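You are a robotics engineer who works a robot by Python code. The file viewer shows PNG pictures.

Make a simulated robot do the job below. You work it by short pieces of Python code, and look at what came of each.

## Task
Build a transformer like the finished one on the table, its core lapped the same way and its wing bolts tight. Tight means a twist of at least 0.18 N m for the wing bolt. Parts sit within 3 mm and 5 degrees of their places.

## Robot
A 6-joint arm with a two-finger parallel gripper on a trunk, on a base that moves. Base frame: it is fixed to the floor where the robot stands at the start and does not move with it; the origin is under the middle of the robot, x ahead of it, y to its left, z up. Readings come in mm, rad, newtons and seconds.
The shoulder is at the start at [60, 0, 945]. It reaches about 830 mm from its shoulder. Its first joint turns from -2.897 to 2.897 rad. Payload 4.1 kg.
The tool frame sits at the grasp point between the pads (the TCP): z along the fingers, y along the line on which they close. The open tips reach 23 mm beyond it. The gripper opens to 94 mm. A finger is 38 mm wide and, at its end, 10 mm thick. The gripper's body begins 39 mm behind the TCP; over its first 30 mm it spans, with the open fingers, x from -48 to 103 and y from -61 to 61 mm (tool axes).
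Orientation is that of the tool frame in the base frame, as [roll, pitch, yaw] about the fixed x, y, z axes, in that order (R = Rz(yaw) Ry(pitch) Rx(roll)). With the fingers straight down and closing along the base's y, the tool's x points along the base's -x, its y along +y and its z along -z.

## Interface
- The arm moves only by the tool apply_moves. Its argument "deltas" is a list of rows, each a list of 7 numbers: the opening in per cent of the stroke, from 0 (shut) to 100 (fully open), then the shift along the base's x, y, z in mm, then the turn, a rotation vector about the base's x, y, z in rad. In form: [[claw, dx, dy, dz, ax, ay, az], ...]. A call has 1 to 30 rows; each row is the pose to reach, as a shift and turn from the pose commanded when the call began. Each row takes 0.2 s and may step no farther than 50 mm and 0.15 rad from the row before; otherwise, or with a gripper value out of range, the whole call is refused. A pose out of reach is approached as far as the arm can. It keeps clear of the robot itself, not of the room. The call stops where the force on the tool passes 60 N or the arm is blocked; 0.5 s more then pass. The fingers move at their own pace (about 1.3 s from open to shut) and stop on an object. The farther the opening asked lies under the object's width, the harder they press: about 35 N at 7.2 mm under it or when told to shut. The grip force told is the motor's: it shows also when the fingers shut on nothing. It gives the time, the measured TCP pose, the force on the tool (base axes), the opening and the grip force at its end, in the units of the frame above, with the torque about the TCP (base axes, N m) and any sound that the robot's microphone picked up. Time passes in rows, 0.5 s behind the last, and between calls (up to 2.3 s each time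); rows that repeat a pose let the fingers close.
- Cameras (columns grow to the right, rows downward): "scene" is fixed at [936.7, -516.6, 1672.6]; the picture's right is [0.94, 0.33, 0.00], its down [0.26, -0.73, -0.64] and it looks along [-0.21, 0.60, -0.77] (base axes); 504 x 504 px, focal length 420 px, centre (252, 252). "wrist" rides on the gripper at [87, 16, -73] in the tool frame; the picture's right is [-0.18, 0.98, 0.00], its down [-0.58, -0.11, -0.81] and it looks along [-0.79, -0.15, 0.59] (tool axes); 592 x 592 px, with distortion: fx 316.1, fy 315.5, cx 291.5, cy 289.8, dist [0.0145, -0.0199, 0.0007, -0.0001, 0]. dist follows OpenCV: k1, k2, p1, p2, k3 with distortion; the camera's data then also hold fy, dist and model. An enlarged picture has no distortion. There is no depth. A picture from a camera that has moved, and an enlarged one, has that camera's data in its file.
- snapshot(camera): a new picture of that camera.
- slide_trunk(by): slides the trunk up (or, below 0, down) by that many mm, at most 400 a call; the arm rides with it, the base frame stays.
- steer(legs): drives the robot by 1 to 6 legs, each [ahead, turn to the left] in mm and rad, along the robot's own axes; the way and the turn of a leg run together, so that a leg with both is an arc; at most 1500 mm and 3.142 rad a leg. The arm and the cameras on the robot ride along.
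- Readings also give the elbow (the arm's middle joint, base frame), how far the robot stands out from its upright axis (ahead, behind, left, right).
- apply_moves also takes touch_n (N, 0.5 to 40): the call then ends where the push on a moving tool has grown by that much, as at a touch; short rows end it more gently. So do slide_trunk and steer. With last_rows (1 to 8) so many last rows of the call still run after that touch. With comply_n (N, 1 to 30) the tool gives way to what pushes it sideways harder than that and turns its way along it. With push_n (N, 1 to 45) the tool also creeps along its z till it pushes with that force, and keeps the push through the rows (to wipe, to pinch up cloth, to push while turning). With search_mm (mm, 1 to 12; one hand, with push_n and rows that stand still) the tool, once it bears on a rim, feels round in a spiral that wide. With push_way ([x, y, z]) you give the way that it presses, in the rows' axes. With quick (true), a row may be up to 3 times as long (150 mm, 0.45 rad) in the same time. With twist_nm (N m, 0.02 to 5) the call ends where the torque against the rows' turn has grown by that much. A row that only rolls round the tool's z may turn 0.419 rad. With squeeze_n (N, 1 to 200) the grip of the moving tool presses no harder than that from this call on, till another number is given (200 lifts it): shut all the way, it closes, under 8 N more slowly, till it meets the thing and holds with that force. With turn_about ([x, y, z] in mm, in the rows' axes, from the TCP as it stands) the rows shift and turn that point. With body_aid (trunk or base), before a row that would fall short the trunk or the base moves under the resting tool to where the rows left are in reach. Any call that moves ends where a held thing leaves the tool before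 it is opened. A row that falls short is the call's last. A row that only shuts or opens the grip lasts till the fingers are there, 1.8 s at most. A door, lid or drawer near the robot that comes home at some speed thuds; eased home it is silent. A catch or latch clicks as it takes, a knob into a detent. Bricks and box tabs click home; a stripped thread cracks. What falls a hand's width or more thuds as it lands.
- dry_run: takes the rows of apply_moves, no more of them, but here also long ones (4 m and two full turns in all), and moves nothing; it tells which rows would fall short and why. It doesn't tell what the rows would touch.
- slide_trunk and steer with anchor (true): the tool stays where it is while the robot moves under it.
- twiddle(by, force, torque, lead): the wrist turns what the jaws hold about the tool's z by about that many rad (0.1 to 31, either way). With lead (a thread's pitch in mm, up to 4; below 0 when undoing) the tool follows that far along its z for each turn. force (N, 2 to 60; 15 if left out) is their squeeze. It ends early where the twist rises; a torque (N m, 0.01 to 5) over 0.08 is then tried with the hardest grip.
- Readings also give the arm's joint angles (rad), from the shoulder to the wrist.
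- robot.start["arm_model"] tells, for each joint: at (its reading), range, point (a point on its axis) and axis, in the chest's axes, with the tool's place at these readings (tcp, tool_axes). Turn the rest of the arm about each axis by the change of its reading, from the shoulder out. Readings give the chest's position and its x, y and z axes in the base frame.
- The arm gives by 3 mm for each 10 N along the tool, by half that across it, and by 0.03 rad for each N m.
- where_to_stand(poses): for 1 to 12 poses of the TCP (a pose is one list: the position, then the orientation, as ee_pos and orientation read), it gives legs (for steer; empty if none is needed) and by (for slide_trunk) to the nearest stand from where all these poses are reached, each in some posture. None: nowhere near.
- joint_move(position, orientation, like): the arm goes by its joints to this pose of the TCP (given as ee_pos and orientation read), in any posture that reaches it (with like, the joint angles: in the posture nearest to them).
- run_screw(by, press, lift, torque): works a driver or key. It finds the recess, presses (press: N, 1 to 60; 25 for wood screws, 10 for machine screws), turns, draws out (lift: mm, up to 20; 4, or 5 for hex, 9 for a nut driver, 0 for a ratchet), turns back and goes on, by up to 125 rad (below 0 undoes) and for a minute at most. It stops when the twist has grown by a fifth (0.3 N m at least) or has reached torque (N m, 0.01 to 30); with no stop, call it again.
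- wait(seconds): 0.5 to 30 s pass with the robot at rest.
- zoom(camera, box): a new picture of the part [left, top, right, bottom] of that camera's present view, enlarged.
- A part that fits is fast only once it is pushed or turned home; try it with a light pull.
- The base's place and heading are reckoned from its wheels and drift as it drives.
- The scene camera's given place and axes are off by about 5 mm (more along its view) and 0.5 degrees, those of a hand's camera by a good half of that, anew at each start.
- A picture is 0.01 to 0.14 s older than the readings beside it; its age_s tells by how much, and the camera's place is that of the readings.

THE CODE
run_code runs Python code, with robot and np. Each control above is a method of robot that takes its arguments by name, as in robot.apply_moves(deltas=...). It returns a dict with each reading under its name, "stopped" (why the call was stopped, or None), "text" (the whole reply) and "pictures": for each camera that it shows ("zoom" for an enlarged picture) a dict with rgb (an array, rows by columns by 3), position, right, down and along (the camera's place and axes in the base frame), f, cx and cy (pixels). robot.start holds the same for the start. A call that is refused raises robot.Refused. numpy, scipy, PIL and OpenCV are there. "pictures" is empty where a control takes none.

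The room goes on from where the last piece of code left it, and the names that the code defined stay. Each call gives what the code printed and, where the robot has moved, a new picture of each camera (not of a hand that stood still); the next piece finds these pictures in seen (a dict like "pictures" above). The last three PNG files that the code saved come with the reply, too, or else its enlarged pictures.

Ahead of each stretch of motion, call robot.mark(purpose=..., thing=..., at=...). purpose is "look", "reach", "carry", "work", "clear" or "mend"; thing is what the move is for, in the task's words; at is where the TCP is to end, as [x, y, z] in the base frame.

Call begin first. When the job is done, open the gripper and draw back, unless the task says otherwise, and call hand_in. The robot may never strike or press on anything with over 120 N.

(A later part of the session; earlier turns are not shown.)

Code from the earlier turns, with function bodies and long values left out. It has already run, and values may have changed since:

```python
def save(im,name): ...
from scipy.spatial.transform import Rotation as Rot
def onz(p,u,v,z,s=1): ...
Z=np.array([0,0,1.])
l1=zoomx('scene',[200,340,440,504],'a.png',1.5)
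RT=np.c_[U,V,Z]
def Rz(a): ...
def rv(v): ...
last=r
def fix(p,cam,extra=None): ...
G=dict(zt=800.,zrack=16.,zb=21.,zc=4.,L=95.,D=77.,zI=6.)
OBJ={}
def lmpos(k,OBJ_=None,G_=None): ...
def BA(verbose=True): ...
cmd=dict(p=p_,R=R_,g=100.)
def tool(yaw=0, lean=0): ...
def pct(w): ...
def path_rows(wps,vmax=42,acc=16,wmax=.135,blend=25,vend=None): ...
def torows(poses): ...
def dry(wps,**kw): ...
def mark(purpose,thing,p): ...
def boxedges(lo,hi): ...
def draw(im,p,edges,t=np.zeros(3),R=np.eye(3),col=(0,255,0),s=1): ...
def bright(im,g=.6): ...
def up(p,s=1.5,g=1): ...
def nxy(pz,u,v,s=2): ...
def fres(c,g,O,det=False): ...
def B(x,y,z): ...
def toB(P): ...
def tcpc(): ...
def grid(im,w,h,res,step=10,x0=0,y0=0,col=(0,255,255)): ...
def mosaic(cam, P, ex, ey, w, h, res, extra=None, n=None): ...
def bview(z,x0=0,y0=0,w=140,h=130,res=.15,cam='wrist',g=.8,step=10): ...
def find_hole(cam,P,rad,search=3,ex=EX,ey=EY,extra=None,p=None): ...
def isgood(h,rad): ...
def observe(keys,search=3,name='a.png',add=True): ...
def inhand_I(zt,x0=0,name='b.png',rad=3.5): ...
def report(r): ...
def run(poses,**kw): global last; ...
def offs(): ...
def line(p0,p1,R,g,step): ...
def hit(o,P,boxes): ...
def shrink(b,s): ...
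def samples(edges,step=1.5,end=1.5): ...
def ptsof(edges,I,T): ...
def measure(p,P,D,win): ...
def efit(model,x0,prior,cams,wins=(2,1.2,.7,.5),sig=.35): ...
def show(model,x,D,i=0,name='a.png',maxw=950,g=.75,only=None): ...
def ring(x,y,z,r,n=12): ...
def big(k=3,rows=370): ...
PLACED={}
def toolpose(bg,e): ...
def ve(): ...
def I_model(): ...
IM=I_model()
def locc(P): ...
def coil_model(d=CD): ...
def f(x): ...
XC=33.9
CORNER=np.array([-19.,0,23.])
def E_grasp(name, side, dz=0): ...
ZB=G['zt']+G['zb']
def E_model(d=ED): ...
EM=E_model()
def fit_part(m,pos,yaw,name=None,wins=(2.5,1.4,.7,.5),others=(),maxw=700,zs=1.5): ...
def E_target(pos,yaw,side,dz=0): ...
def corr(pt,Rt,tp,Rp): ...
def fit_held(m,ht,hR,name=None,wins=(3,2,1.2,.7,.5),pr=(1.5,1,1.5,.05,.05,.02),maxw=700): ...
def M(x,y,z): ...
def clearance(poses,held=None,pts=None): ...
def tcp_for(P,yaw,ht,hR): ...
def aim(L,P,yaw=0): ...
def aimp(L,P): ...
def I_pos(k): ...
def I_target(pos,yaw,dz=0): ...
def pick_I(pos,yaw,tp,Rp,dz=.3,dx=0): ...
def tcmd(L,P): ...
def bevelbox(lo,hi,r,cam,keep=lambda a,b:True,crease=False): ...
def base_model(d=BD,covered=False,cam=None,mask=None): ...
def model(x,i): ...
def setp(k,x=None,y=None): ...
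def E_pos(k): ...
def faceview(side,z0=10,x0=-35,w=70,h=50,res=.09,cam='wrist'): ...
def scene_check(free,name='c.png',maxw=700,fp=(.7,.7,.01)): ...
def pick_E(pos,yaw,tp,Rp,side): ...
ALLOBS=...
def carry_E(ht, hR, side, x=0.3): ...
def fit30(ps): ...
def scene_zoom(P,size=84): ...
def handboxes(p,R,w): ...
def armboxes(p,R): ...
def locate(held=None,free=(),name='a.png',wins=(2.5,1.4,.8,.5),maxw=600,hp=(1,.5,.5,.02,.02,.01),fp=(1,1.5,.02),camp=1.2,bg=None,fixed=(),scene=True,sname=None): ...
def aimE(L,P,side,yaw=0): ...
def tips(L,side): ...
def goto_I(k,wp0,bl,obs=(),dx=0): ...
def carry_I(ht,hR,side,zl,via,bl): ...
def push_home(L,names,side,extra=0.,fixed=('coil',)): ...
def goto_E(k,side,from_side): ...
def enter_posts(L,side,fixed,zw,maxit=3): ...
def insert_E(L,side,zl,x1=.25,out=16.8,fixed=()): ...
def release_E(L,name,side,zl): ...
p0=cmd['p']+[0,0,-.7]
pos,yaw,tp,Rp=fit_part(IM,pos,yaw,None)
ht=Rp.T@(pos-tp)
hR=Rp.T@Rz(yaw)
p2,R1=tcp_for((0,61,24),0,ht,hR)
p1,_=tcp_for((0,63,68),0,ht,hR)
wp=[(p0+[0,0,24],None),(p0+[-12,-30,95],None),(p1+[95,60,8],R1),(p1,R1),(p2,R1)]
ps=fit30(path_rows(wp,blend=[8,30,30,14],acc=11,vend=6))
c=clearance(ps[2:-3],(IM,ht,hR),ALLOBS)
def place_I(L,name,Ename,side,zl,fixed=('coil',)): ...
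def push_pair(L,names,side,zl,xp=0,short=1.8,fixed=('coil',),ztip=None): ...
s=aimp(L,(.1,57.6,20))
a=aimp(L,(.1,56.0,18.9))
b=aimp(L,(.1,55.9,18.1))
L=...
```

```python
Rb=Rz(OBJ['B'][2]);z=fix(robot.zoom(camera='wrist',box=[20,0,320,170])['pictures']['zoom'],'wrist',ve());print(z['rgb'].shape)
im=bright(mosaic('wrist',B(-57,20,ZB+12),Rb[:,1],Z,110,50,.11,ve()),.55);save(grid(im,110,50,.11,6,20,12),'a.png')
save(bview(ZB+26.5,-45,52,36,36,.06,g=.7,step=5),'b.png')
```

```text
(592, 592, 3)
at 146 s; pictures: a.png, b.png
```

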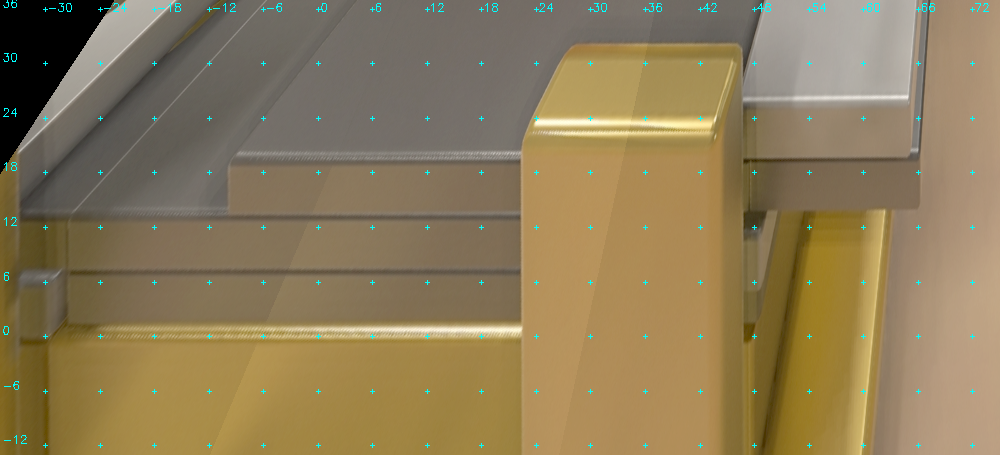

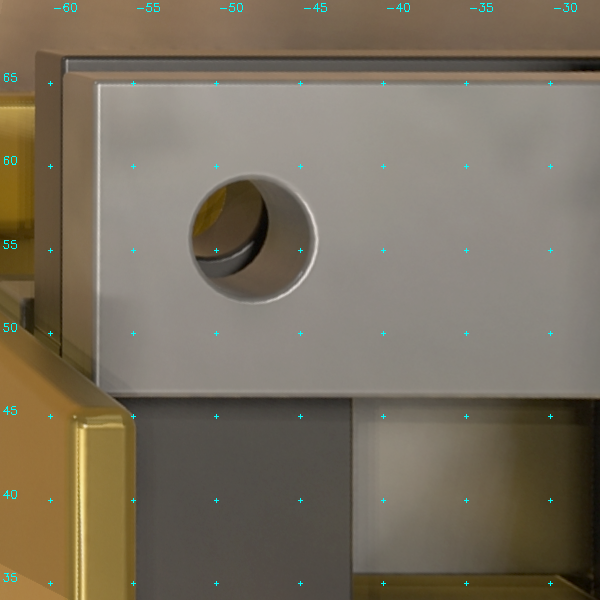

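```python
p0=cmd['p'].copy();r=run([(p0+[0,0,-1.1],cmd['R'],cmd['g']),(p0+[0,0,-2.0],cmd['R'],cmd['g'])])
L=locate((IM,L['ht'],L['hR']),free=['E3'],fixed=['coil'],hp=(.3,.2,.3,.005,.005,.005),fp=(.5,.5,.01),name=None)
PLACED['I4']=(IM,L['P'][0],L['P'][1],18,L['ang'][2])
if abs(L['P'][0])<.7 and abs(L['P'][2]-18)<1.5 and L['P'][1]<57: L=push_pair(L,['E3','I4'],1,18,xp=8,ztip=4)
```

```text
t 147.0 p [ 504.17 -419.81  867.3 ] B [ 2.05 54.72] err [-0.43 -1.34  1.51] [ 0. -2.  2.] F [-0.2  0.3 -0.3] M [-0.02  0.07 -0.02] w 18.1 27.0
cam e [0.48 0.85 2.69] [ 0.4 -1.3 -0. ] sd [0.1  0.12 0.11] scene e [-0.02  0.13  0.06] tcp in B [ 1.28 54.83 46.5 ] yaw -0.21 -cmd [-1.26 -1.21  3.38]
held in B [-0.46 54.64 19.12] deg [ 0.   -0.34  0.13] | slip [ 0.16  0.06 -0.26] [ 0.    0.16 -0.04]
E3 [ 0.61 56.23] yaw -0.07 sd [0.06 0.07] 0.07
t 148.0 p [ 503.92 -418.75  866.2 ] B [ 1.86 55.78] err [-0.68 -0.29  1.23] [-1. -1. -3.] F [-0.3 -0.2 -0.3] M [-0.01 -0.02  0.01] w 22.3 0.1
t 149.3 p [ 508.65 -395.75  874.7 ] B [ 7.74 78.51] err [-1.43 -2.    1.41] [-3. -2. -3.] F [-0.1 -0.2  0. ] M [ 0.   -0.01  0.01] w 0.1 25.1
t 151.9 p [ 511.58 -412.5   849.6 ] B [ 9.82 61.64] err [0.5  1.16 2.81] [-1. -0. -1.] F [-0.4  5.4  1. ] M [ 0.03 -0.01  0.05] w 0.1 25.5
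cam e [ 0.29  0.06 -1.01] [ 0.3 -2.  -3.5] sd [0.1  0.11 0.12] scene e [-0.05  0.07  0.06] tcp in B [ 8.86 60.29 26.05] yaw -0.69 -cmd [-0.41 -0.22  1.93]
I4 [-0.41 38.14] yaw -0.21 sd [0.05 0.11] 0.14
at 152 s; pictures: scene, wrist, a.png
```

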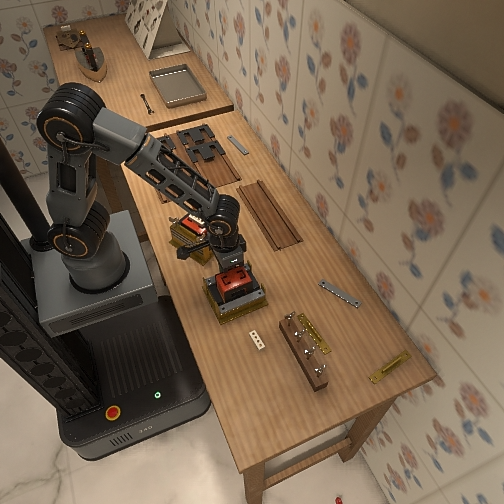

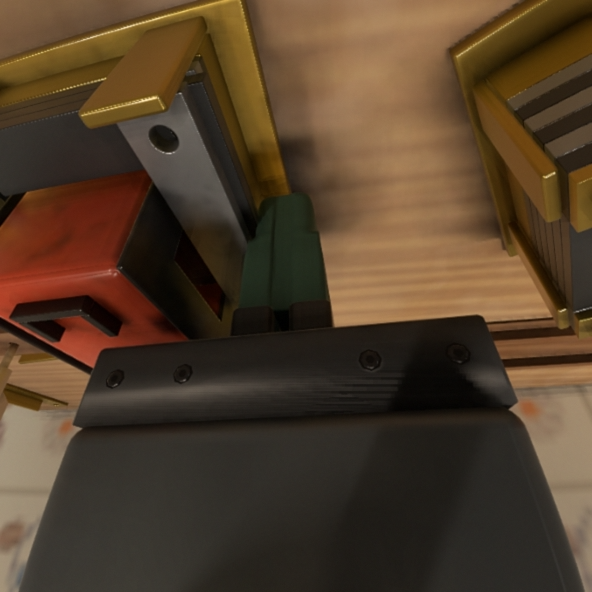

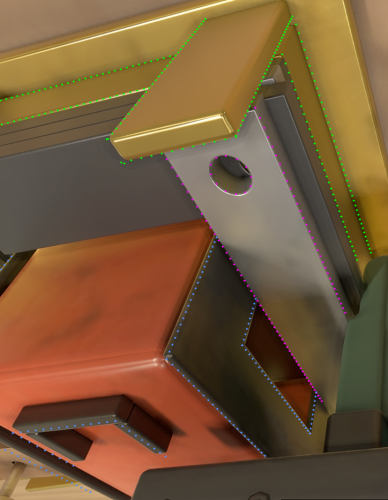

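```python
setp('E3',y=41)
Rn=Rz(-.002-L['tyaw'])@cmd['R']
a=tcmd(L,(8,62.3,27));b=tcmd(L,(8,62.3,32.5));c_=tcmd(L,(8,58.6,32.5))
r=run([(a,cmd['R'],0.),(b,Rn,0.)]+line(b,c_,Rn,0.,1.9),touch_n=14)
setp('E3',y=39.2)
L=locate(free=['I4','coil'],fp=(.7,.7,.01),name=None)
save(faceview(1,10,-35,60,50),'a.png')
```

```text
t 153.1 p [ 509.08 -416.33  854.2 ] B [ 7.13 57.95] err [-1.23 -0.94  0.96] [-2. -3. -2.] F [-0.8  4.1  2.3] M [ 0.05 -0.05 -0.03] w 0.1 26.3
cam e [ 0.54  0.93 -0.27] [ 1.7  1.1 -4. ] sd [0.1  0.11 0.11] scene e [-0.06  0.03  0.06] tcp in B [ 7.73 57.94 31.55] yaw -0.3 -cmd [-0.67 -0.88  0.98]
I4 [-0.5  38.16] yaw -0.11 sd [0.05 0.11] 0.13
coil [0.89 0.25] yaw -0.23 sd [0.04 0.06] 0.06
at 153 s; pictures: scene, wrist, a.png
```

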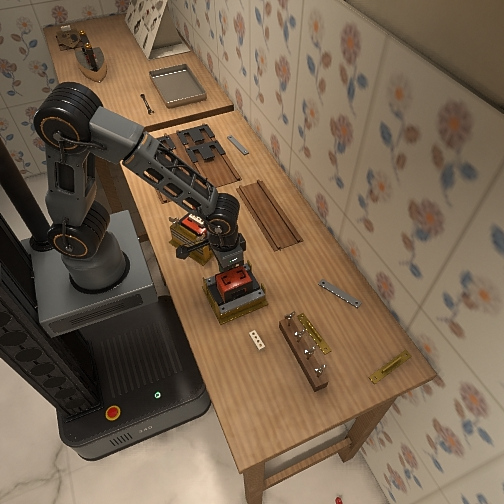

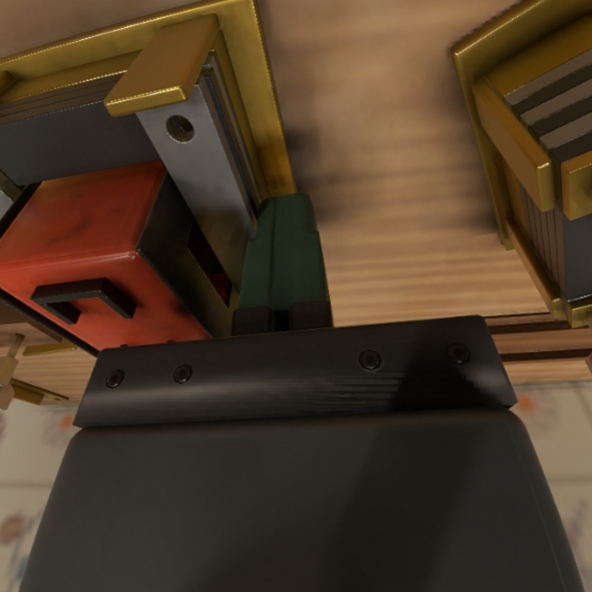

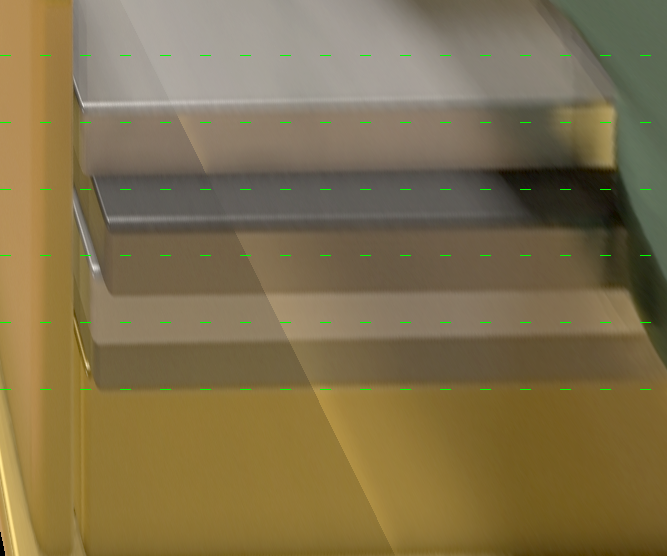

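```python
p0=cmd['p'].copy();r=run([(p0+Rb@[0,-1.1,0],cmd['R'],0.)])
L=locate(free=['I4','coil'],fp=(.7,.7,.01),name=None)
save(faceview(1,10,-35,60,44),'a.png')
```

```text
t 153.5 p [ 509.24 -416.75  854.2 ] B [ 7.27 57.52] err [-1.13 -0.26  0.96] [-2. -3. -2.] F [-0.8  2.9  1.5] M [ 0.08  0.05 -0.03] w 0.1 24.8
cam e [ 0.39  0.61 -0.63] [ 1.7  1.3 -3.1] sd [0.1  0.11 0.11] scene e [-0.05  0.01  0.05] tcp in B [ 7.73 57.26 31.21] yaw -0.25 -cmd [-0.68 -0.46  0.65]
I4 [-0.47 38.2 ] yaw -0.04 sd [0.05 0.11] 0.14
coil [0.88 0.16] yaw -0.33 sd [0.04 0.06] 0.06
at 154 s; pictures: scene, wrist, a.png
```

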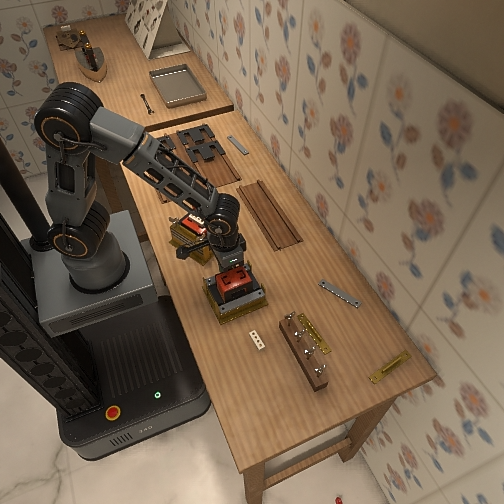

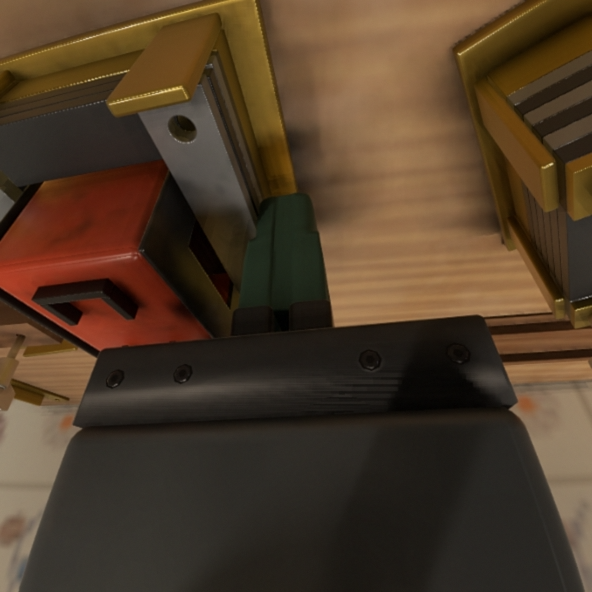

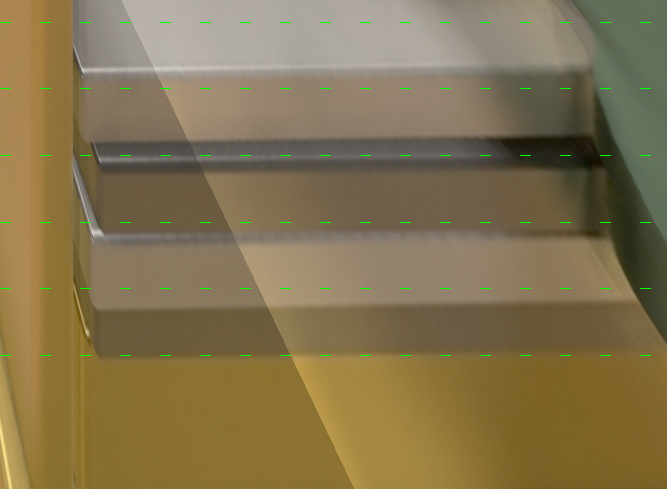

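```python
setp('E3',y=38.6);setp('I2',y=38.85);setp('I4',y=38.1)
pos,yaw,tp,Rp=goto_E('Ee',-1,1)
scene_check(['I4','I3','E3','coil'],'c.png',450)
```

```text
28 clear (np.float64(20.5), 'f+', 3)
t 159.4 p [593.17 106.93 854.6 ] B [117.54 576.29] err [ 0.18 -0.14  1.21] [-1.  1. -0.] F [ 0.   0.8 -0.7] M [ 0.01 -0.02 -0.05] w 30.0 0.2
part shift [-0.31 -2.13 -2.13] [-0.07 -0.09  0.02] sd [0.04 0.04 0.1 ]
corner in E [-34.01  -0.7   16.38]
scene: base shift [ 0.04 -0.09  0.12] -0.02
  I4 [-0.33 38.23] yaw 0.0 sd [0.05 0.06]
  I3 [  0.24 -44.05] yaw 0.31 sd [0.05 0.06]
  E3 [ 0.52 38.28] yaw 0.15 sd [0.07 0.07]
  coil [0.76 0.15] yaw -0.16 sd [0.06 0.06]
at 159 s; pictures: scene, wrist, a.png, c.png
```

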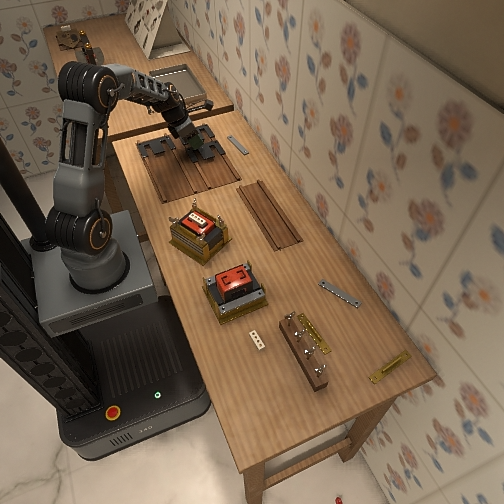

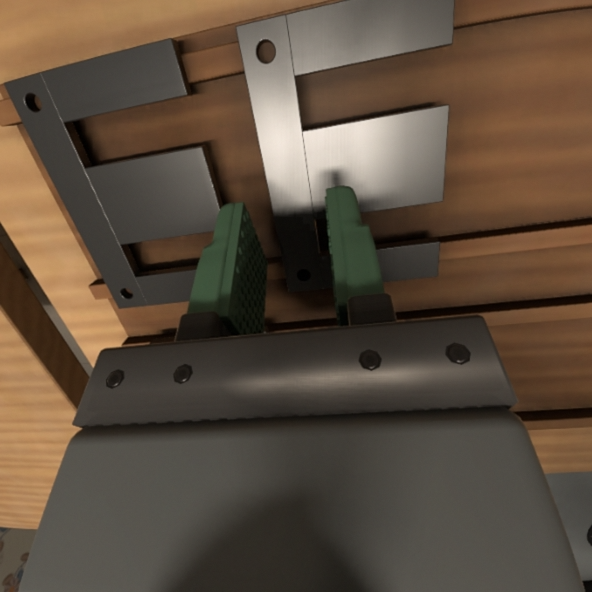

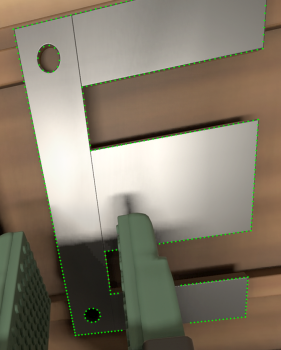

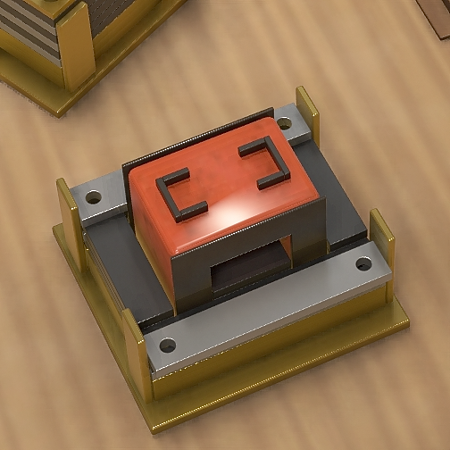

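```python
setp('I3',y=-44.05);setp('I4',y=38.2);setp('E2',y=-38.)
def pick_E(pos,yaw,tp,Rp,side,zc=.5):
    pt,Rt=corr(*E_target(pos,yaw,side,zc),tp,Rp)
    a=pt+[0,0,8.5];run([(a,Rt,cmd['g'])]+line(a,pt,Rt,cmd['g'],2.2),touch_n=3.5)
    pos,yaw,tp,Rp=fit_part(EM,pos,yaw);c=Rz(-yaw)@(tp+Rp@CORNER-pos);print('corner in E',c)
    if abs(abs(c[0])-XC)>2 or abs(c[1])>2.5 or c[2]>3: print('NOT GRIPPED');return None
    deeper=c[2]>zc+.5
    p0=cmd['p']+Rz(yaw)@[side*(XC+.2-abs(c[0]))*.8,-c[1]*.5,zc-c[2]] if deeper else cmd['p']
    run(([(p0,cmd['R'],cmd['g'])] if deeper else [])+[(p0,cmd['R'],0.)])
    assert 17<last['width']<20.5
    pos,yaw,tp,Rp=fit_part(EM,pos,yaw);print('corner in E',Rz(-yaw)@(tp+Rp@CORNER-pos))
    return Rp.T@(pos-tp),Rp.T@Rz(yaw)
hh=pick_E(pos,yaw,tp,Rp,-1)
if hh:
    ht,hR=hh;run(fit30(carry_E(ht,hR,-1,x=0)))
    L=locate((EM,ht,hR),fixed=['coil','I3','I4'],hp=(.7,.5,.7,.02,.02,.01),maxw=450);print('tips',tips(L,-1))
```

```text
t 161.3 p [593.37 107.29 839.5 ] B [117.76 576.64] err [ 0.37 -0.45  0.  ] [-2.  4. -2.] F [ 0.6 -0.3  0.4] M [-0.01 -0.03  0.02] w 30.0 0.2
    ['stopped in row 5: the force on the tool changed by as much as was asked; the commanded pose now lies on the ro']
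part shift [0.53 1.97 0.94] [ 0.15 -0.09 -0.01] sd [0.04 0.03 0.1 ]
corner in E [-34.29   0.21  -0.01]
t 162.1 p [593.37 107.29 839.7 ] B [117.76 576.64] err [ 0.37 -0.45  0.2 ] [ 2.  3. -0.] F [ 0.4 -0.3  0.5] M [-0.14 -0.08 -0.04] w 18.8 35.5
    ['mean force: [0.17, 0.15, 0.52]']
part shift [-0.59  0.68  0.96] [ 0.03 -0.09  0.01] sd [0.04 0.04 0.1 ]
corner in E [-34.32   0.1    0.09]
31 clear (np.float64(9.6), 'part', 27)
t 168.4 p [ 536.22 -573.1   890.1 ] B [ 26.32 -99.99] err [ 0.09 -1.52 -0.4 ] [-4. -4.  1.] F [ 0.4 -0.5 -3. ] M [-0.04 -0.07 -0.01] w 18.8 35.6
cam e [ 0.31 -0.5   1.62] [-0.1 -2.9  3. ] sd [0.14 0.15 0.14] scene e [-0.11  0.01 -0.01] tcp in B [ 25.18 -99.77  68.91] yaw -0.07 -cmd [-1.13 -1.3   1.08]
held in B [ -0.96 -99.96  39.86] deg [-0.07  0.36 -0.01] | slip [0.06 0.01 0.04] [-0.36 -0.1  -0.06]
tips -0.9540567996554847
at 168 s; pictures: scene, wrist, a.png
```

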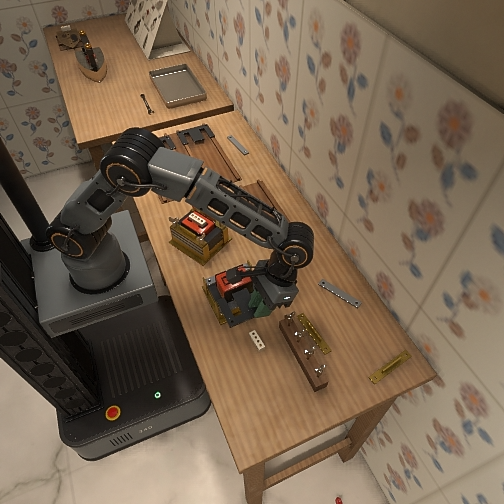

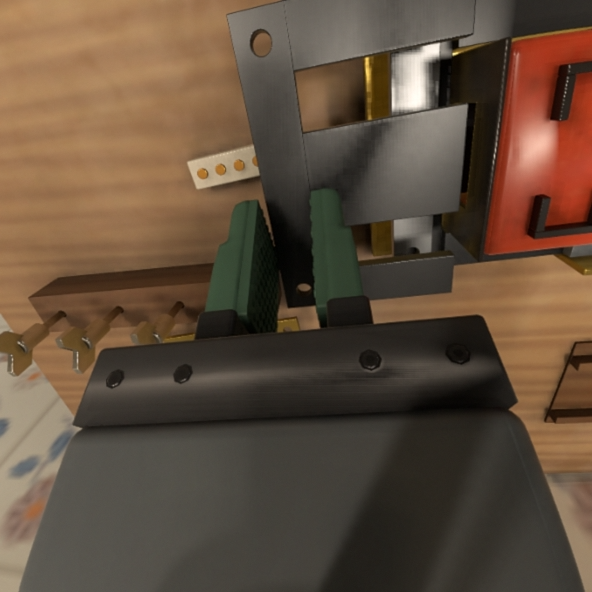

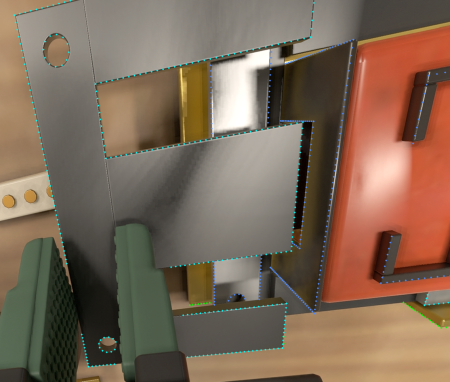

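```python
def enter_posts(L,side,fixed,zw,maxit=3):
    kw=dict(fixed=fixed,hp=(.5,.3,.5,.01,.01,.005),name=None)
    for it in range(maxit):
        e=tips(L,side)
        if it>0 and abs(e)<.42: break
        p0=cmd['p'].copy();dz=min(0,37.2-L['P'][2]) if it==0 else -.1
        a=p0+Rz(OBJ['B'][2])@[(-e-.05)*(.6 if it==0 and e<0 else .9),side*98.6-L['P'][1] if abs(side*98.6-L['P'][1])>1.5 else 0,dz]
        run(line(p0,a,cmd['R'],0.,2.3),touch_n=2.5)
        L=locate((EM,L['ht'],L['hR']),**kw);print('tips',tips(L,side))
    if abs(tips(L,side))>=.55: print('NOT ALIGNED');return L,False
    p0=cmd['p'].copy();a=p0+[0,0,zw-L['P'][2]]
    r=run(line(p0,p0+[0,0,-3],cmd['R'],0.,1.5)+line(p0+[0,0,-3],a,cmd['R'],0.,3.5),touch_n=2.5)
    L=locate((EM,L['ht'],L['hR']),free=['coil'],fixed=[f for f in fixed if f!='coil'],hp=(.7,.4,.7,.02,.02,.01),fp=(.3,.3,.005),maxw=450);c=PLACED['coil']
    L['win']=c[1]-side*28*c[4];print('tips',tips(L,side),'window',L['win'])
    return L,not r['stopped']
L,ok=enter_posts(L,-1,['coil','I3','I4'],25)
```

```text
t 169.2 p [ 536.91 -572.51  887.4 ] B [ 27.04 -99.44] err [ 0.23 -0.96 -0.44] [-4. -4.  1.] F [ 1.2 -0.3 -3.4] M [-0.08 -0.07 -0.03] w 18.8 35.1
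cam e [-0.75 -0.6  -0.34] [-0.1 -3.3 -0.7] sd [0.15 0.15 0.13] scene e [-0.07 -0.    0.01] tcp in B [ 26.37 -99.55  65.92] yaw -0.09 -cmd [-0.48 -1.08  0.75]
held in B [  0.09 -99.75  36.95] deg [-0.08  0.28 -0.05] | slip [0.05 0.   0.02] [-0.06  0.08 -0.02]
tips 0.13914415392038754
t 170.4 p [ 535.53 -573.54  883.9 ] B [  25.6 -100.4] err [-1.15 -2.    0.  ] [-4. -4.  1.] F [-0.2  0.6 -2.3] M [-0.11 -0.06 -0.01] w 18.8 34.9
    ['stopped in row 4: the force on the tool changed by as much as was asked; the commanded pose now lies on the ro']
cam e [ 0.02 -0.06 -0.59] [ 0.5 -1.4 -0.8] sd [0.15 0.16 0.13] scene e [-0.08  0.   -0.01] tcp in B [ 26.6 -99.9  62.9] yaw -0.08 -cmd [-0.25 -1.43  1.67]
held in B [  0.34 -99.96  33.35] deg [-0.58  1.25 -0.12] | slip [-0.34  0.07  0.55] [-0.35  1.12 -0.07]
coil [0.87 0.23] yaw -0.18 sd [0.05 0.05] 0.07
tips 0.4581947119613938 window 0.7829881732940694
at 170 s; pictures: scene, wrist, a.png
```

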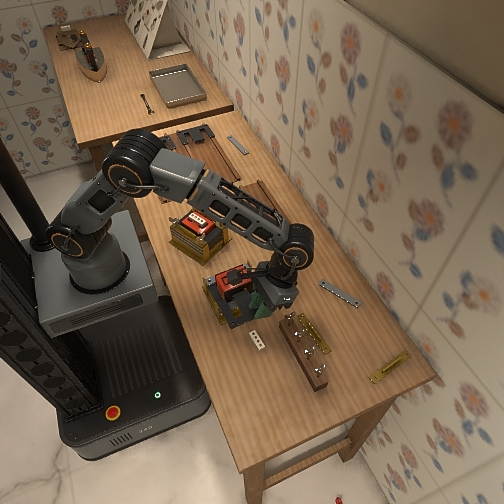

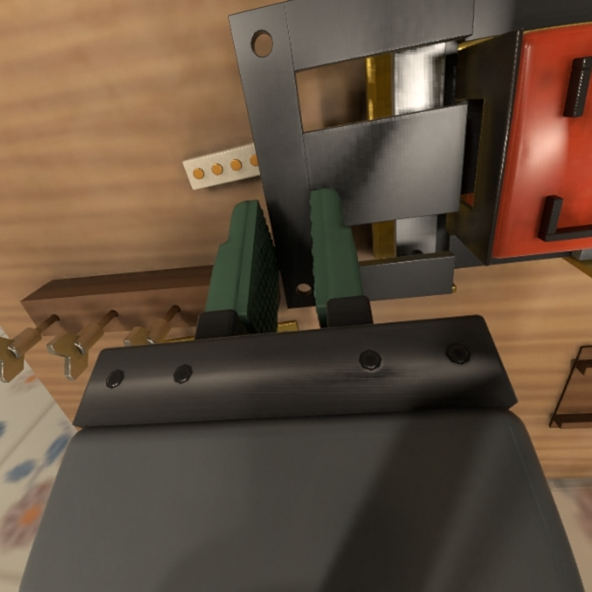

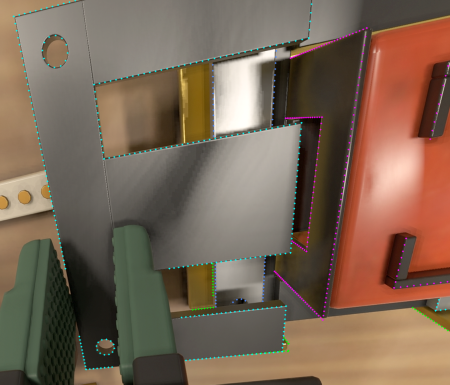

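```python
mark('mend','E lamination',aimE(L,(0,-98,25),-1)[0])
Rb=Rz(OBJ['B'][2]);p0=cmd['p'].copy();R0=cmd['R'].copy()
a=p0+Rb@[-.8,0,0];b=a+[0,0,-3.5];c_,Rn=aimE(L,(-.2,-98.4,25.5),-1,0)
dr=Rot.from_matrix(Rn@R0.T).as_rotvec()
rows=[(a,R0,0.),(a+[0,0,-1.5],R0,0.),(b,R0,0.)]+[(b+(c_-b)*t,rv(dr*t)@R0,0.) for t in(.5,1)]
r=run(rows,touch_n=3)
L=locate((EM,L['ht'],L['hR']),free=['coil'],fixed=['I3','I4'],hp=(.7,.4,.7,.02,.02,.01),fp=(.3,.3,.005),maxw=450);print('tips',tips(L,-1))
```

```text
t 171.8 p [ 536.43 -570.83  877.8 ] B [ 26.64 -97.74] err [-0.25 -1.19  2.33] [-0.  3.  1.] F [ 0.4 -0.2 -3.3] M [-0.1  -0.11  0.03] w 18.8 35.1
cam e [ 0.62 -2.1   1.68] [ 1.7 -2.6  0.6] sd [0.18 0.18 0.14] scene e [-0.07  0.03 -0.  ] tcp in B [ 27.25 -98.93  55.65] yaw -0.02 -cmd [ 0.29 -2.37  2.86]
held in B [  0.23 -99.19  26.61] deg [-0.3   0.01 -0.01] | slip [-0.1  -0.06  0.16] [0.05 0.26 0.06]
coil [0.82 0.26] yaw 0.03 sd [0.05 0.05] 0.08
tips 0.23893355230242874
at 172 s; pictures: scene, wrist, a.png
```

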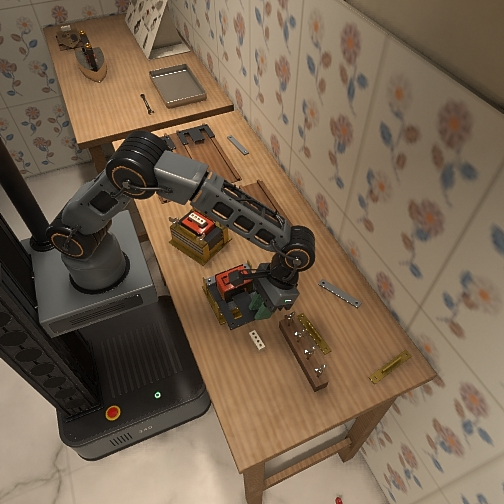

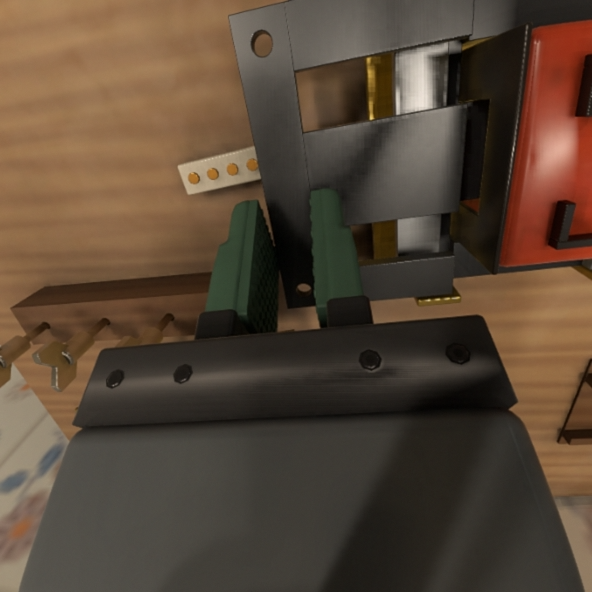

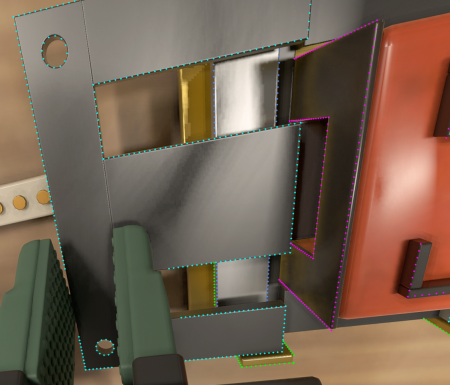

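```python
mark('carry','E lamination',aimE(L,(0,-55,18),-1)[0])
L=insert_E(L,-1,18.4,x1=.45,out=16.3,fixed=['I4'])
```

```text
t 175.2 p [ 535.19 -526.72  871.6 ] B [ 27.63 -53.62] err [ 0.74 -1.52  2.35] [-1.  1.  1.] F [ 0.2 -0.4 -2.8] M [-0.1  -0.1  -0.01] w 18.8 35.0
cam e [ 1.51 -0.88  0.22] [ 3.1 -2.1  0.2] sd [0.17 0.15 0.11] scene e [-0.1  -0.03  0.03] tcp in B [ 26.85 -54.51  49.43] yaw -0.07 -cmd [-0.12 -2.45  2.85]
held in B [ -0.05 -54.79  20.49] deg [-0.27 -0.17 -0.04] | slip [ 0.03  0.01 -0.16] [-0.06 -0.32  0.02]
coil [0.88 0.15] yaw -0.23 sd [0.05 0.05] 0.06
at 175 s; pictures: scene, wrist, a.png
```

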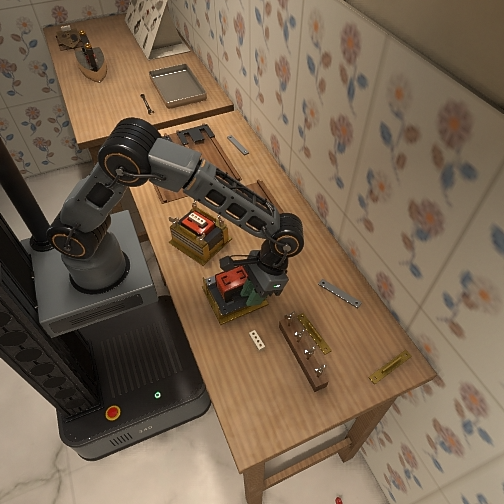

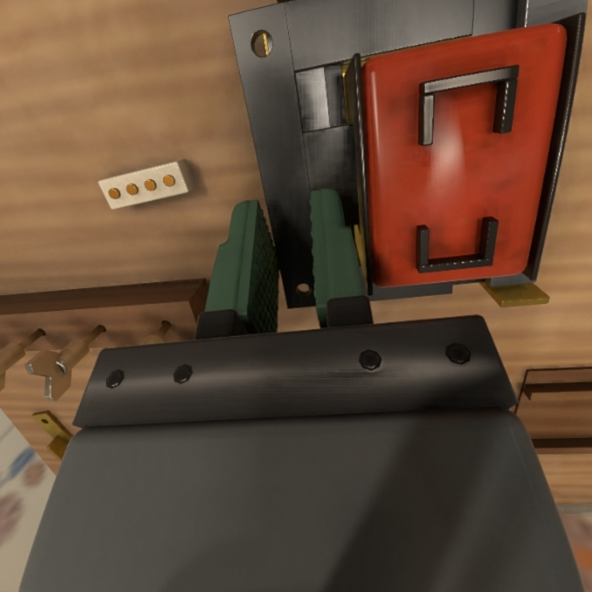

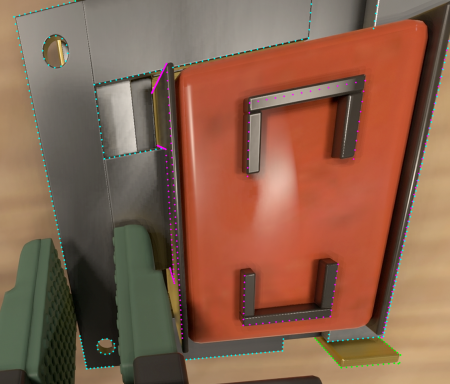

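```python
l1c=fix(l1,'scene')
print('table back',onz(l1c,746,355,G['zt'],1.5),onz(l1c,492,8,G['zt'],1.5),'wall foot',onz(l1c,585,745,0,1.5),onz(l1c,505,590,0,1.5))
for k in('Ic','If','Cb','Ca'): print(k,OBJ[k][:2],np.degrees(OBJ[k][2]))
print(last['robot x, y, heading'],RT.T@np.array(last['chest position']))
pos,yaw=I_pos('Ic');yaw=(yaw+np.pi/2)%np.pi-np.pi/2
pt,Rt=I_target(pos+Rz(yaw)@[-8,0,0],yaw,0);print(pt,[ (pt+Rt@[x,y,-50])[0].round() for x in(-48,26) for y in(-61,61)])
print(robot.dry_run(deltas=torows([(cmd['p']+[0,0,60],cmd['R'],20),(pt+[-40,0,90],Rt,20),(pt+[0,0,40],Rt,20),(pt,Rt,20)]))['text'])
```

```text
table back [ 833.26 -839.63  799.55] [ 831.69 -513.56  799.55] wall foot [ 842.48 -969.93    0.  ] [ 846.84 -799.08    0.  ]
Ic [ 747.41 -571.05] 118.53088131042054
If [735.62  84.32] 99.55091288745498
Cb [ 752.94 -781.76] 11.21064525970796
Ca [ 636.43 -642.78] 97.2226695841976
[273.0, -72.9, 0.756] [ 149.35 -241.22  945.8 ]
[ 743.59 -564.02  822.75] [np.float64(713.0), np.float64(820.0), np.float64(678.0), np.float64(785.0)]
every row is in reach
at 175 s; pictures: scene, wrist
```

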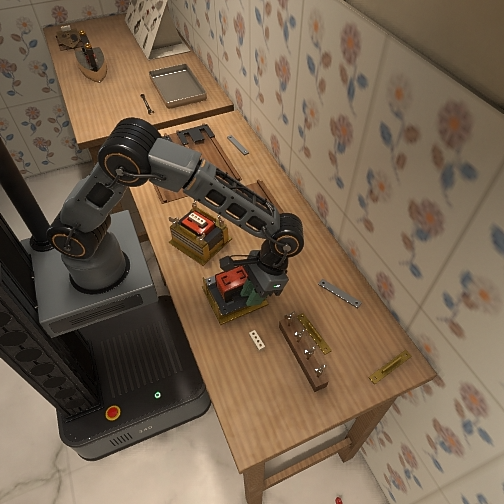

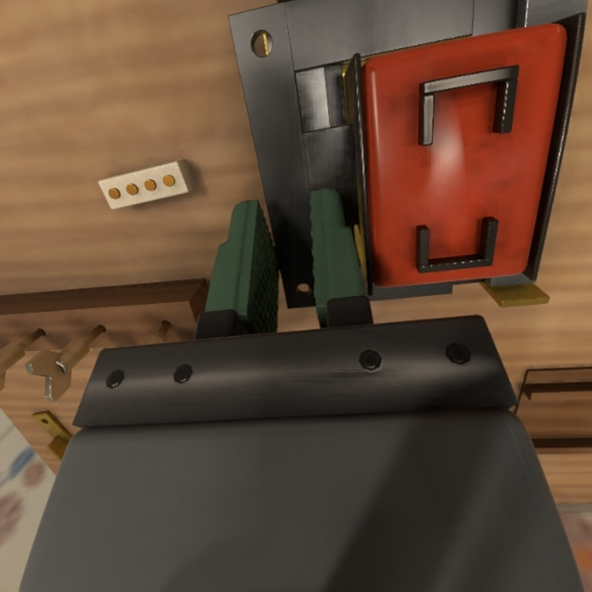

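```python
p0=release_E(L,'E4',-1,18)
pos,yaw,tp,Rp=goto_I('Ic',lambda pt,Rt:[(p0+[0,-2,62],None,pct(23)),(pt+[-70,20,80],tool(-.75),pct(30)),(pt+[-6,2,25],Rt)],[20,50,14],dx=-8)
```

```text
t 176.2 p [ 533.13 -526.57  870.1 ] B [ 25.58 -53.37] err [-1.32 -1.38  2.34] [-1.  1.  1.] F [0.1 0.3 0.2] M [ 0.03  0.02 -0.01] w 22.5 0.1
clear (np.float64(32.0), 'f+', 0)
t 179.6 p [ 744.02 -564.8   848.7 ] B [ 234.27 -102.2 ] err [ 0.44 -0.78  1.95] [ 0. -3. -5.] F [-0.7  0.4  0.1] M [-0.    0.01 -0.01] w 29.8 0.1
part shift [-1.22 -0.71 -0.68] [ 0.12 -0.    0.01] sd [0.05 0.14 0.2 ]
at 180 s; pictures: scene, wrist, a.png
```

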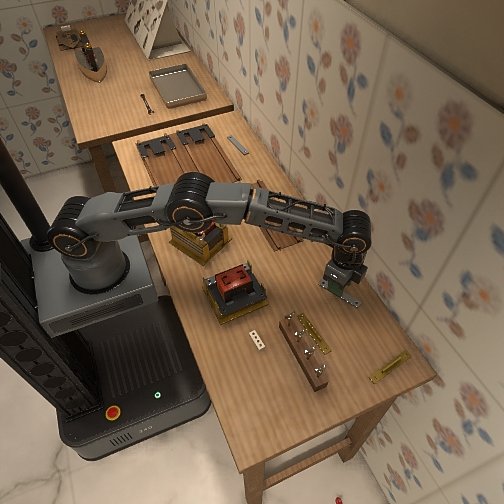

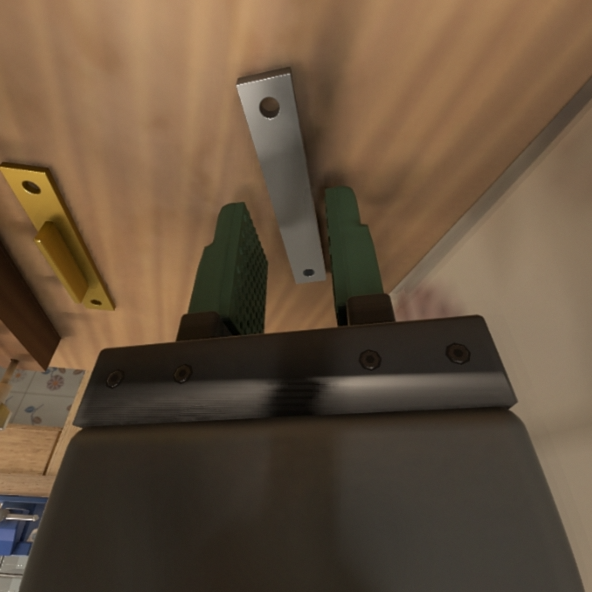

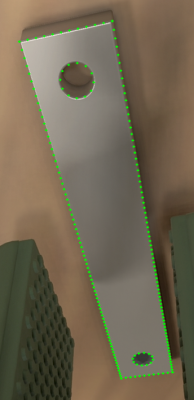

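```python
hh=pick_I(pos,yaw,tp,Rp,dz=1.1,dx=-8)
if hh:
    ht,hR=hh;hR=hR@Rz(.004)
    carry_I(ht,hR,-1,24,lambda p2,R1:[(cmd['p']+[-12,4,50],None),(cmd['p']+[-70,16,105],tool(-.7)),(p2+[12,-4,52],R1),(p2+[0,-1,28],R1)],[22,40,22,12])
    L=locate((IM,ht,hR),free=['E4'],fixed=['coil'],hp=(.5,.3,.4,.01,.01,.01),fp=(.7,1,.01),maxw=450)
```

```text
t 180.8 p [ 743.86 -563.95  823.9 ] B [ 234.15 -101.35] err [ 1.48 -0.96  2.41] [-4.  2. -2.] F [-0.5 -0.2 -1.5] M [-0.02 -0.02 -0.03] w 29.8 0.0
part shift [ 1.15 -0.13  0.34] [-0.06 -0.    0.01] sd [0.06 0.18 0.2 ]
part in tool [-8.2   0.3  23.92]
t 181.8 p [ 743.86 -563.95  823.9 ] B [ 234.15 -101.35] err [ 1.48 -0.96  2.41] [-4.  2. -2.] F [ 0.  -0.3  0.9] M [0.05 0.02 0.02] w 18.3 27.3
    ['mean force: [0.15, -0.24, 0.33]']
16 clear (np.float64(10.2), 'f+', 10)
t 185.3 p [ 499.42 -536.62  878.2 ] B [ -8.59 -61.7 ] err [-0.34 -1.25  1.61] [-3.  3. -1.] F [ 0.6  0.1 -1. ] M [-0.03 -0.   -0.01] w 18.2 27.5
cam e [ 0.43 -0.04  2.46] [ 0.6  0.6 -2.2] sd [0.1  0.12 0.1 ] scene e [ 0.01 -0.06  0.  ] tcp in B [ -8.57 -61.5   57.5 ] yaw -0.42 -cmd [-0.37 -1.03  3.58]
held in B [ -0.16 -61.65  33.27] deg [ 0.09  0.26 -0.15] | slip [-0.25 -0.09  0.29] [0.1  0.16 0.04]
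E4 [  0.16 -53.92] yaw -0.38 sd [0.07 0.09] 0.09
at 185 s; pictures: scene, wrist, b.png, a.png
```

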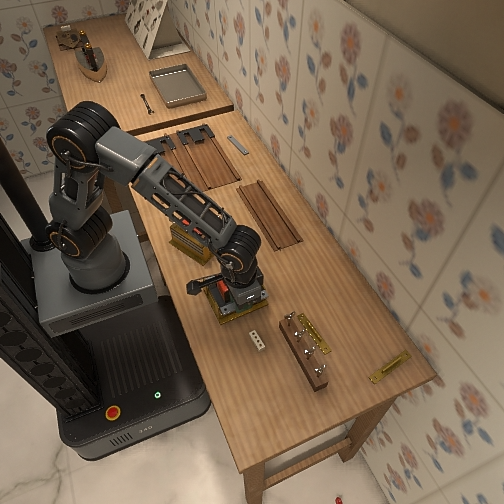

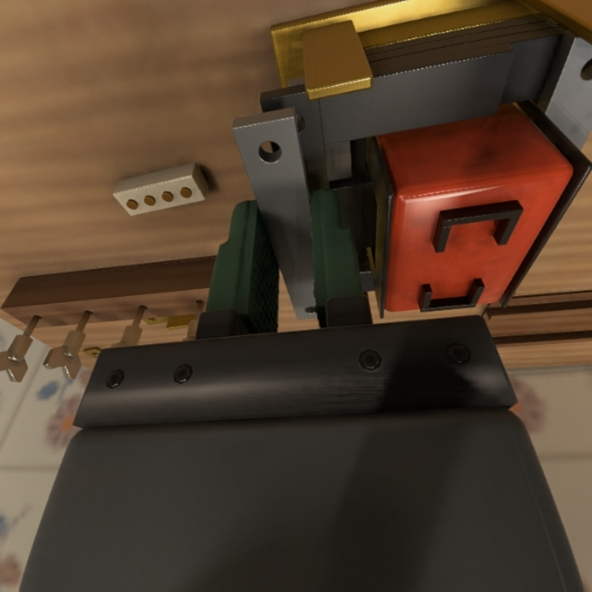

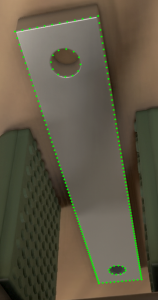

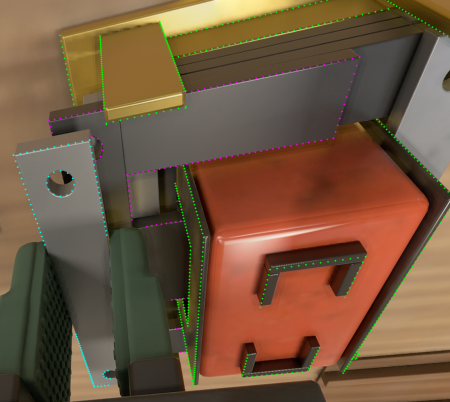

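```python
def place_I(L,name,Ename,side,zl,fixed=('coil',),xt=-.1):
    ye=PLACED[Ename][2];Rn=Rz(-L['ang'][2])@cmd['R'] if abs(L['ang'][2])>.007 else cmd['R']
    e=xt-L['P'][0];xt=L['P'][0]+(0 if abs(e)<.3 else e*(.6 if e>0 else .9))
    s=aimp(L,(xt,L['P'][1]-side*1.5,L['P'][2]-2.8));a=aimp(L,(xt,ye,zl+1.8));b=aimp(L,(xt,ye,zl+.3))
    r=run([(s,Rn,cmd['g'])]+line(s,a,Rn,cmd['g'],3)+[(b,Rn,cmd['g'])],touch_n=4)
    L=locate((IM,L['ht'],L['hR']),free=[Ename],fixed=fixed,hp=(.3,.2,.3,.005,.005,.005),fp=(.5,.5,.01),name=None)
    PLACED[name]=(IM,L['P'][0],L['P'][1],zl,L['ang'][2]);return L
L=place_I(L,'I5','E4',-1,24)
if abs(L['P'][0])<.7 and abs(L['P'][2]-24)<2 and abs(L['P'][1])<57: L=push_pair(L,['E4','I5'],-1,24,xp=0,ztip=11.5)
```

```text
t 186.6 p [ 500.32 -529.23  870.6 ] B [ -7.32 -54.37] err [ 0.95 -1.59  2.98] [-4. -4. -2.] F [-0.4 -1.   0.9] M [ 0.02 -0.1  -0.09] w 18.2 27.7
cam e [ 0.35 -0.06  0.85] [ 1.   2.4 -0.3] sd [0.12 0.11 0.11] scene e [ 0.01 -0.08 -0.01] tcp in B [ -9.04 -53.98  48.59] yaw -0.37 -cmd [-0.84 -1.24  3.65]
held in B [ -0.62 -54.1   24.48] deg [ 0.04  0.22 -0.14] | slip [ 0.04  0.04 -0.09] [-0.02  0.09 -0.05]
E4 [  0.22 -53.7 ] yaw -0.28 sd [0.11 0.11] 0.14
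t 187.3 p [ 500.39 -529.16  870.3 ] B [ -7.25 -54.3 ] err [ 1.02 -1.51  2.68] [-2. -4. -2.] F [0.4 0.6 3.8] M [0.05 0.06 0.03] w 22.4 0.0
    ['mean force: [0.12, -0.39, 2.56]']
t 188.8 p [ 509.2 -550.6  881.5] B [  0.47 -76.16] err [-0.34 -0.72  2.47] [ 1. -5. -6.] F [ 0.2  0.1 -0.4] M [-0.01 -0.01  0.  ] w 0.0 25.6
t 191.1 p [ 508.75 -534.13  855.7 ] B [  0.85 -59.69] err [ 0.09 -1.63  1.67] [-1. -2.  4.] F [-0.  -0.8  1.1] M [-0.01 -0.01  0.01] w 0.0 26.0
cam e [-0.25 -0.27  1.36] [-0.1 -0.1 -2.1] sd [0.08 0.1  0.1 ] scene e [-0.01 -0.14 -0.04] tcp in B [  0.21 -60.9   33.67] yaw 0.01 -cmd [-0.64 -2.84  2.31]
I5 [  0.22 -41.98] yaw 0.05 sd [0.05 0.05] 0.06
at 191 s; pictures: scene, wrist, a.png
```

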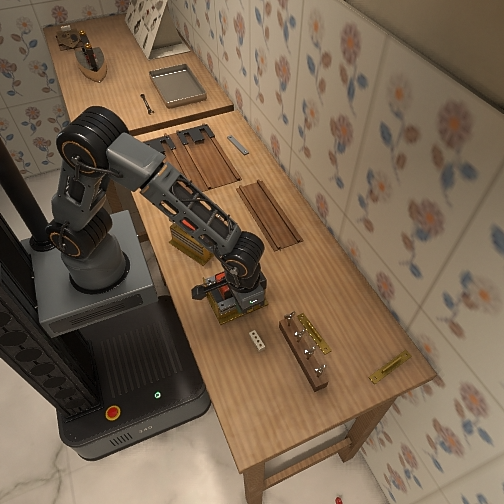

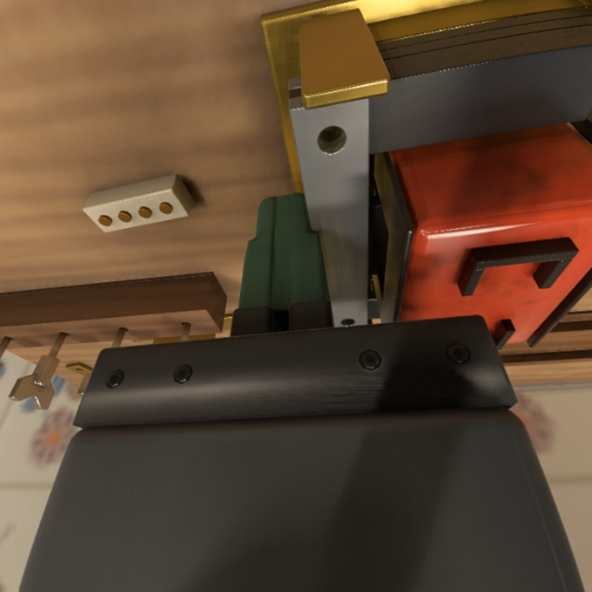

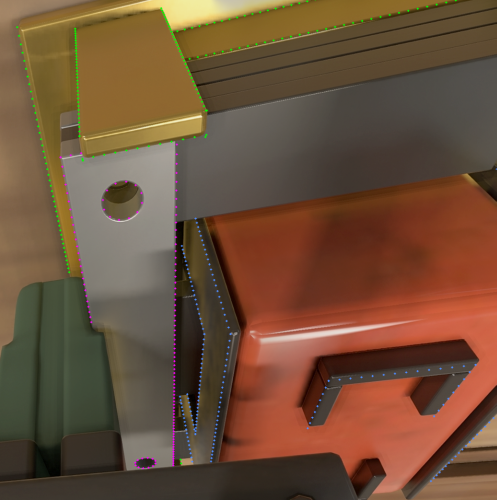

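```python
L=push_home(L,['E4','I5'],-1,.3)
save(faceview(-1,14,-35,60,44,cam='scene'),'a.png')
```

```text
t 192.1 p [ 508.3 -531.1  856.2] B [  0.56 -56.64] err [-0.16 -2.48  2.17] [-1. -4.  2.] F [-1.  -3.3  0.5] M [-0.04 -0.02  0.03] w 0.0 25.4
cam e [-0.01 -0.21  0.22] [ 0.5  0.5 -2. ] sd [0.08 0.1  0.1 ] scene e [-0.03  0.    0.01] tcp in B [  0.39 -56.54  33.63] yaw -0.02 -cmd [-0.46 -2.37  2.27]
I5 [  0.25 -37.77] yaw 0.09 sd [0.05 0.05] 0.06
at 192 s; pictures: scene, wrist, a.png
```

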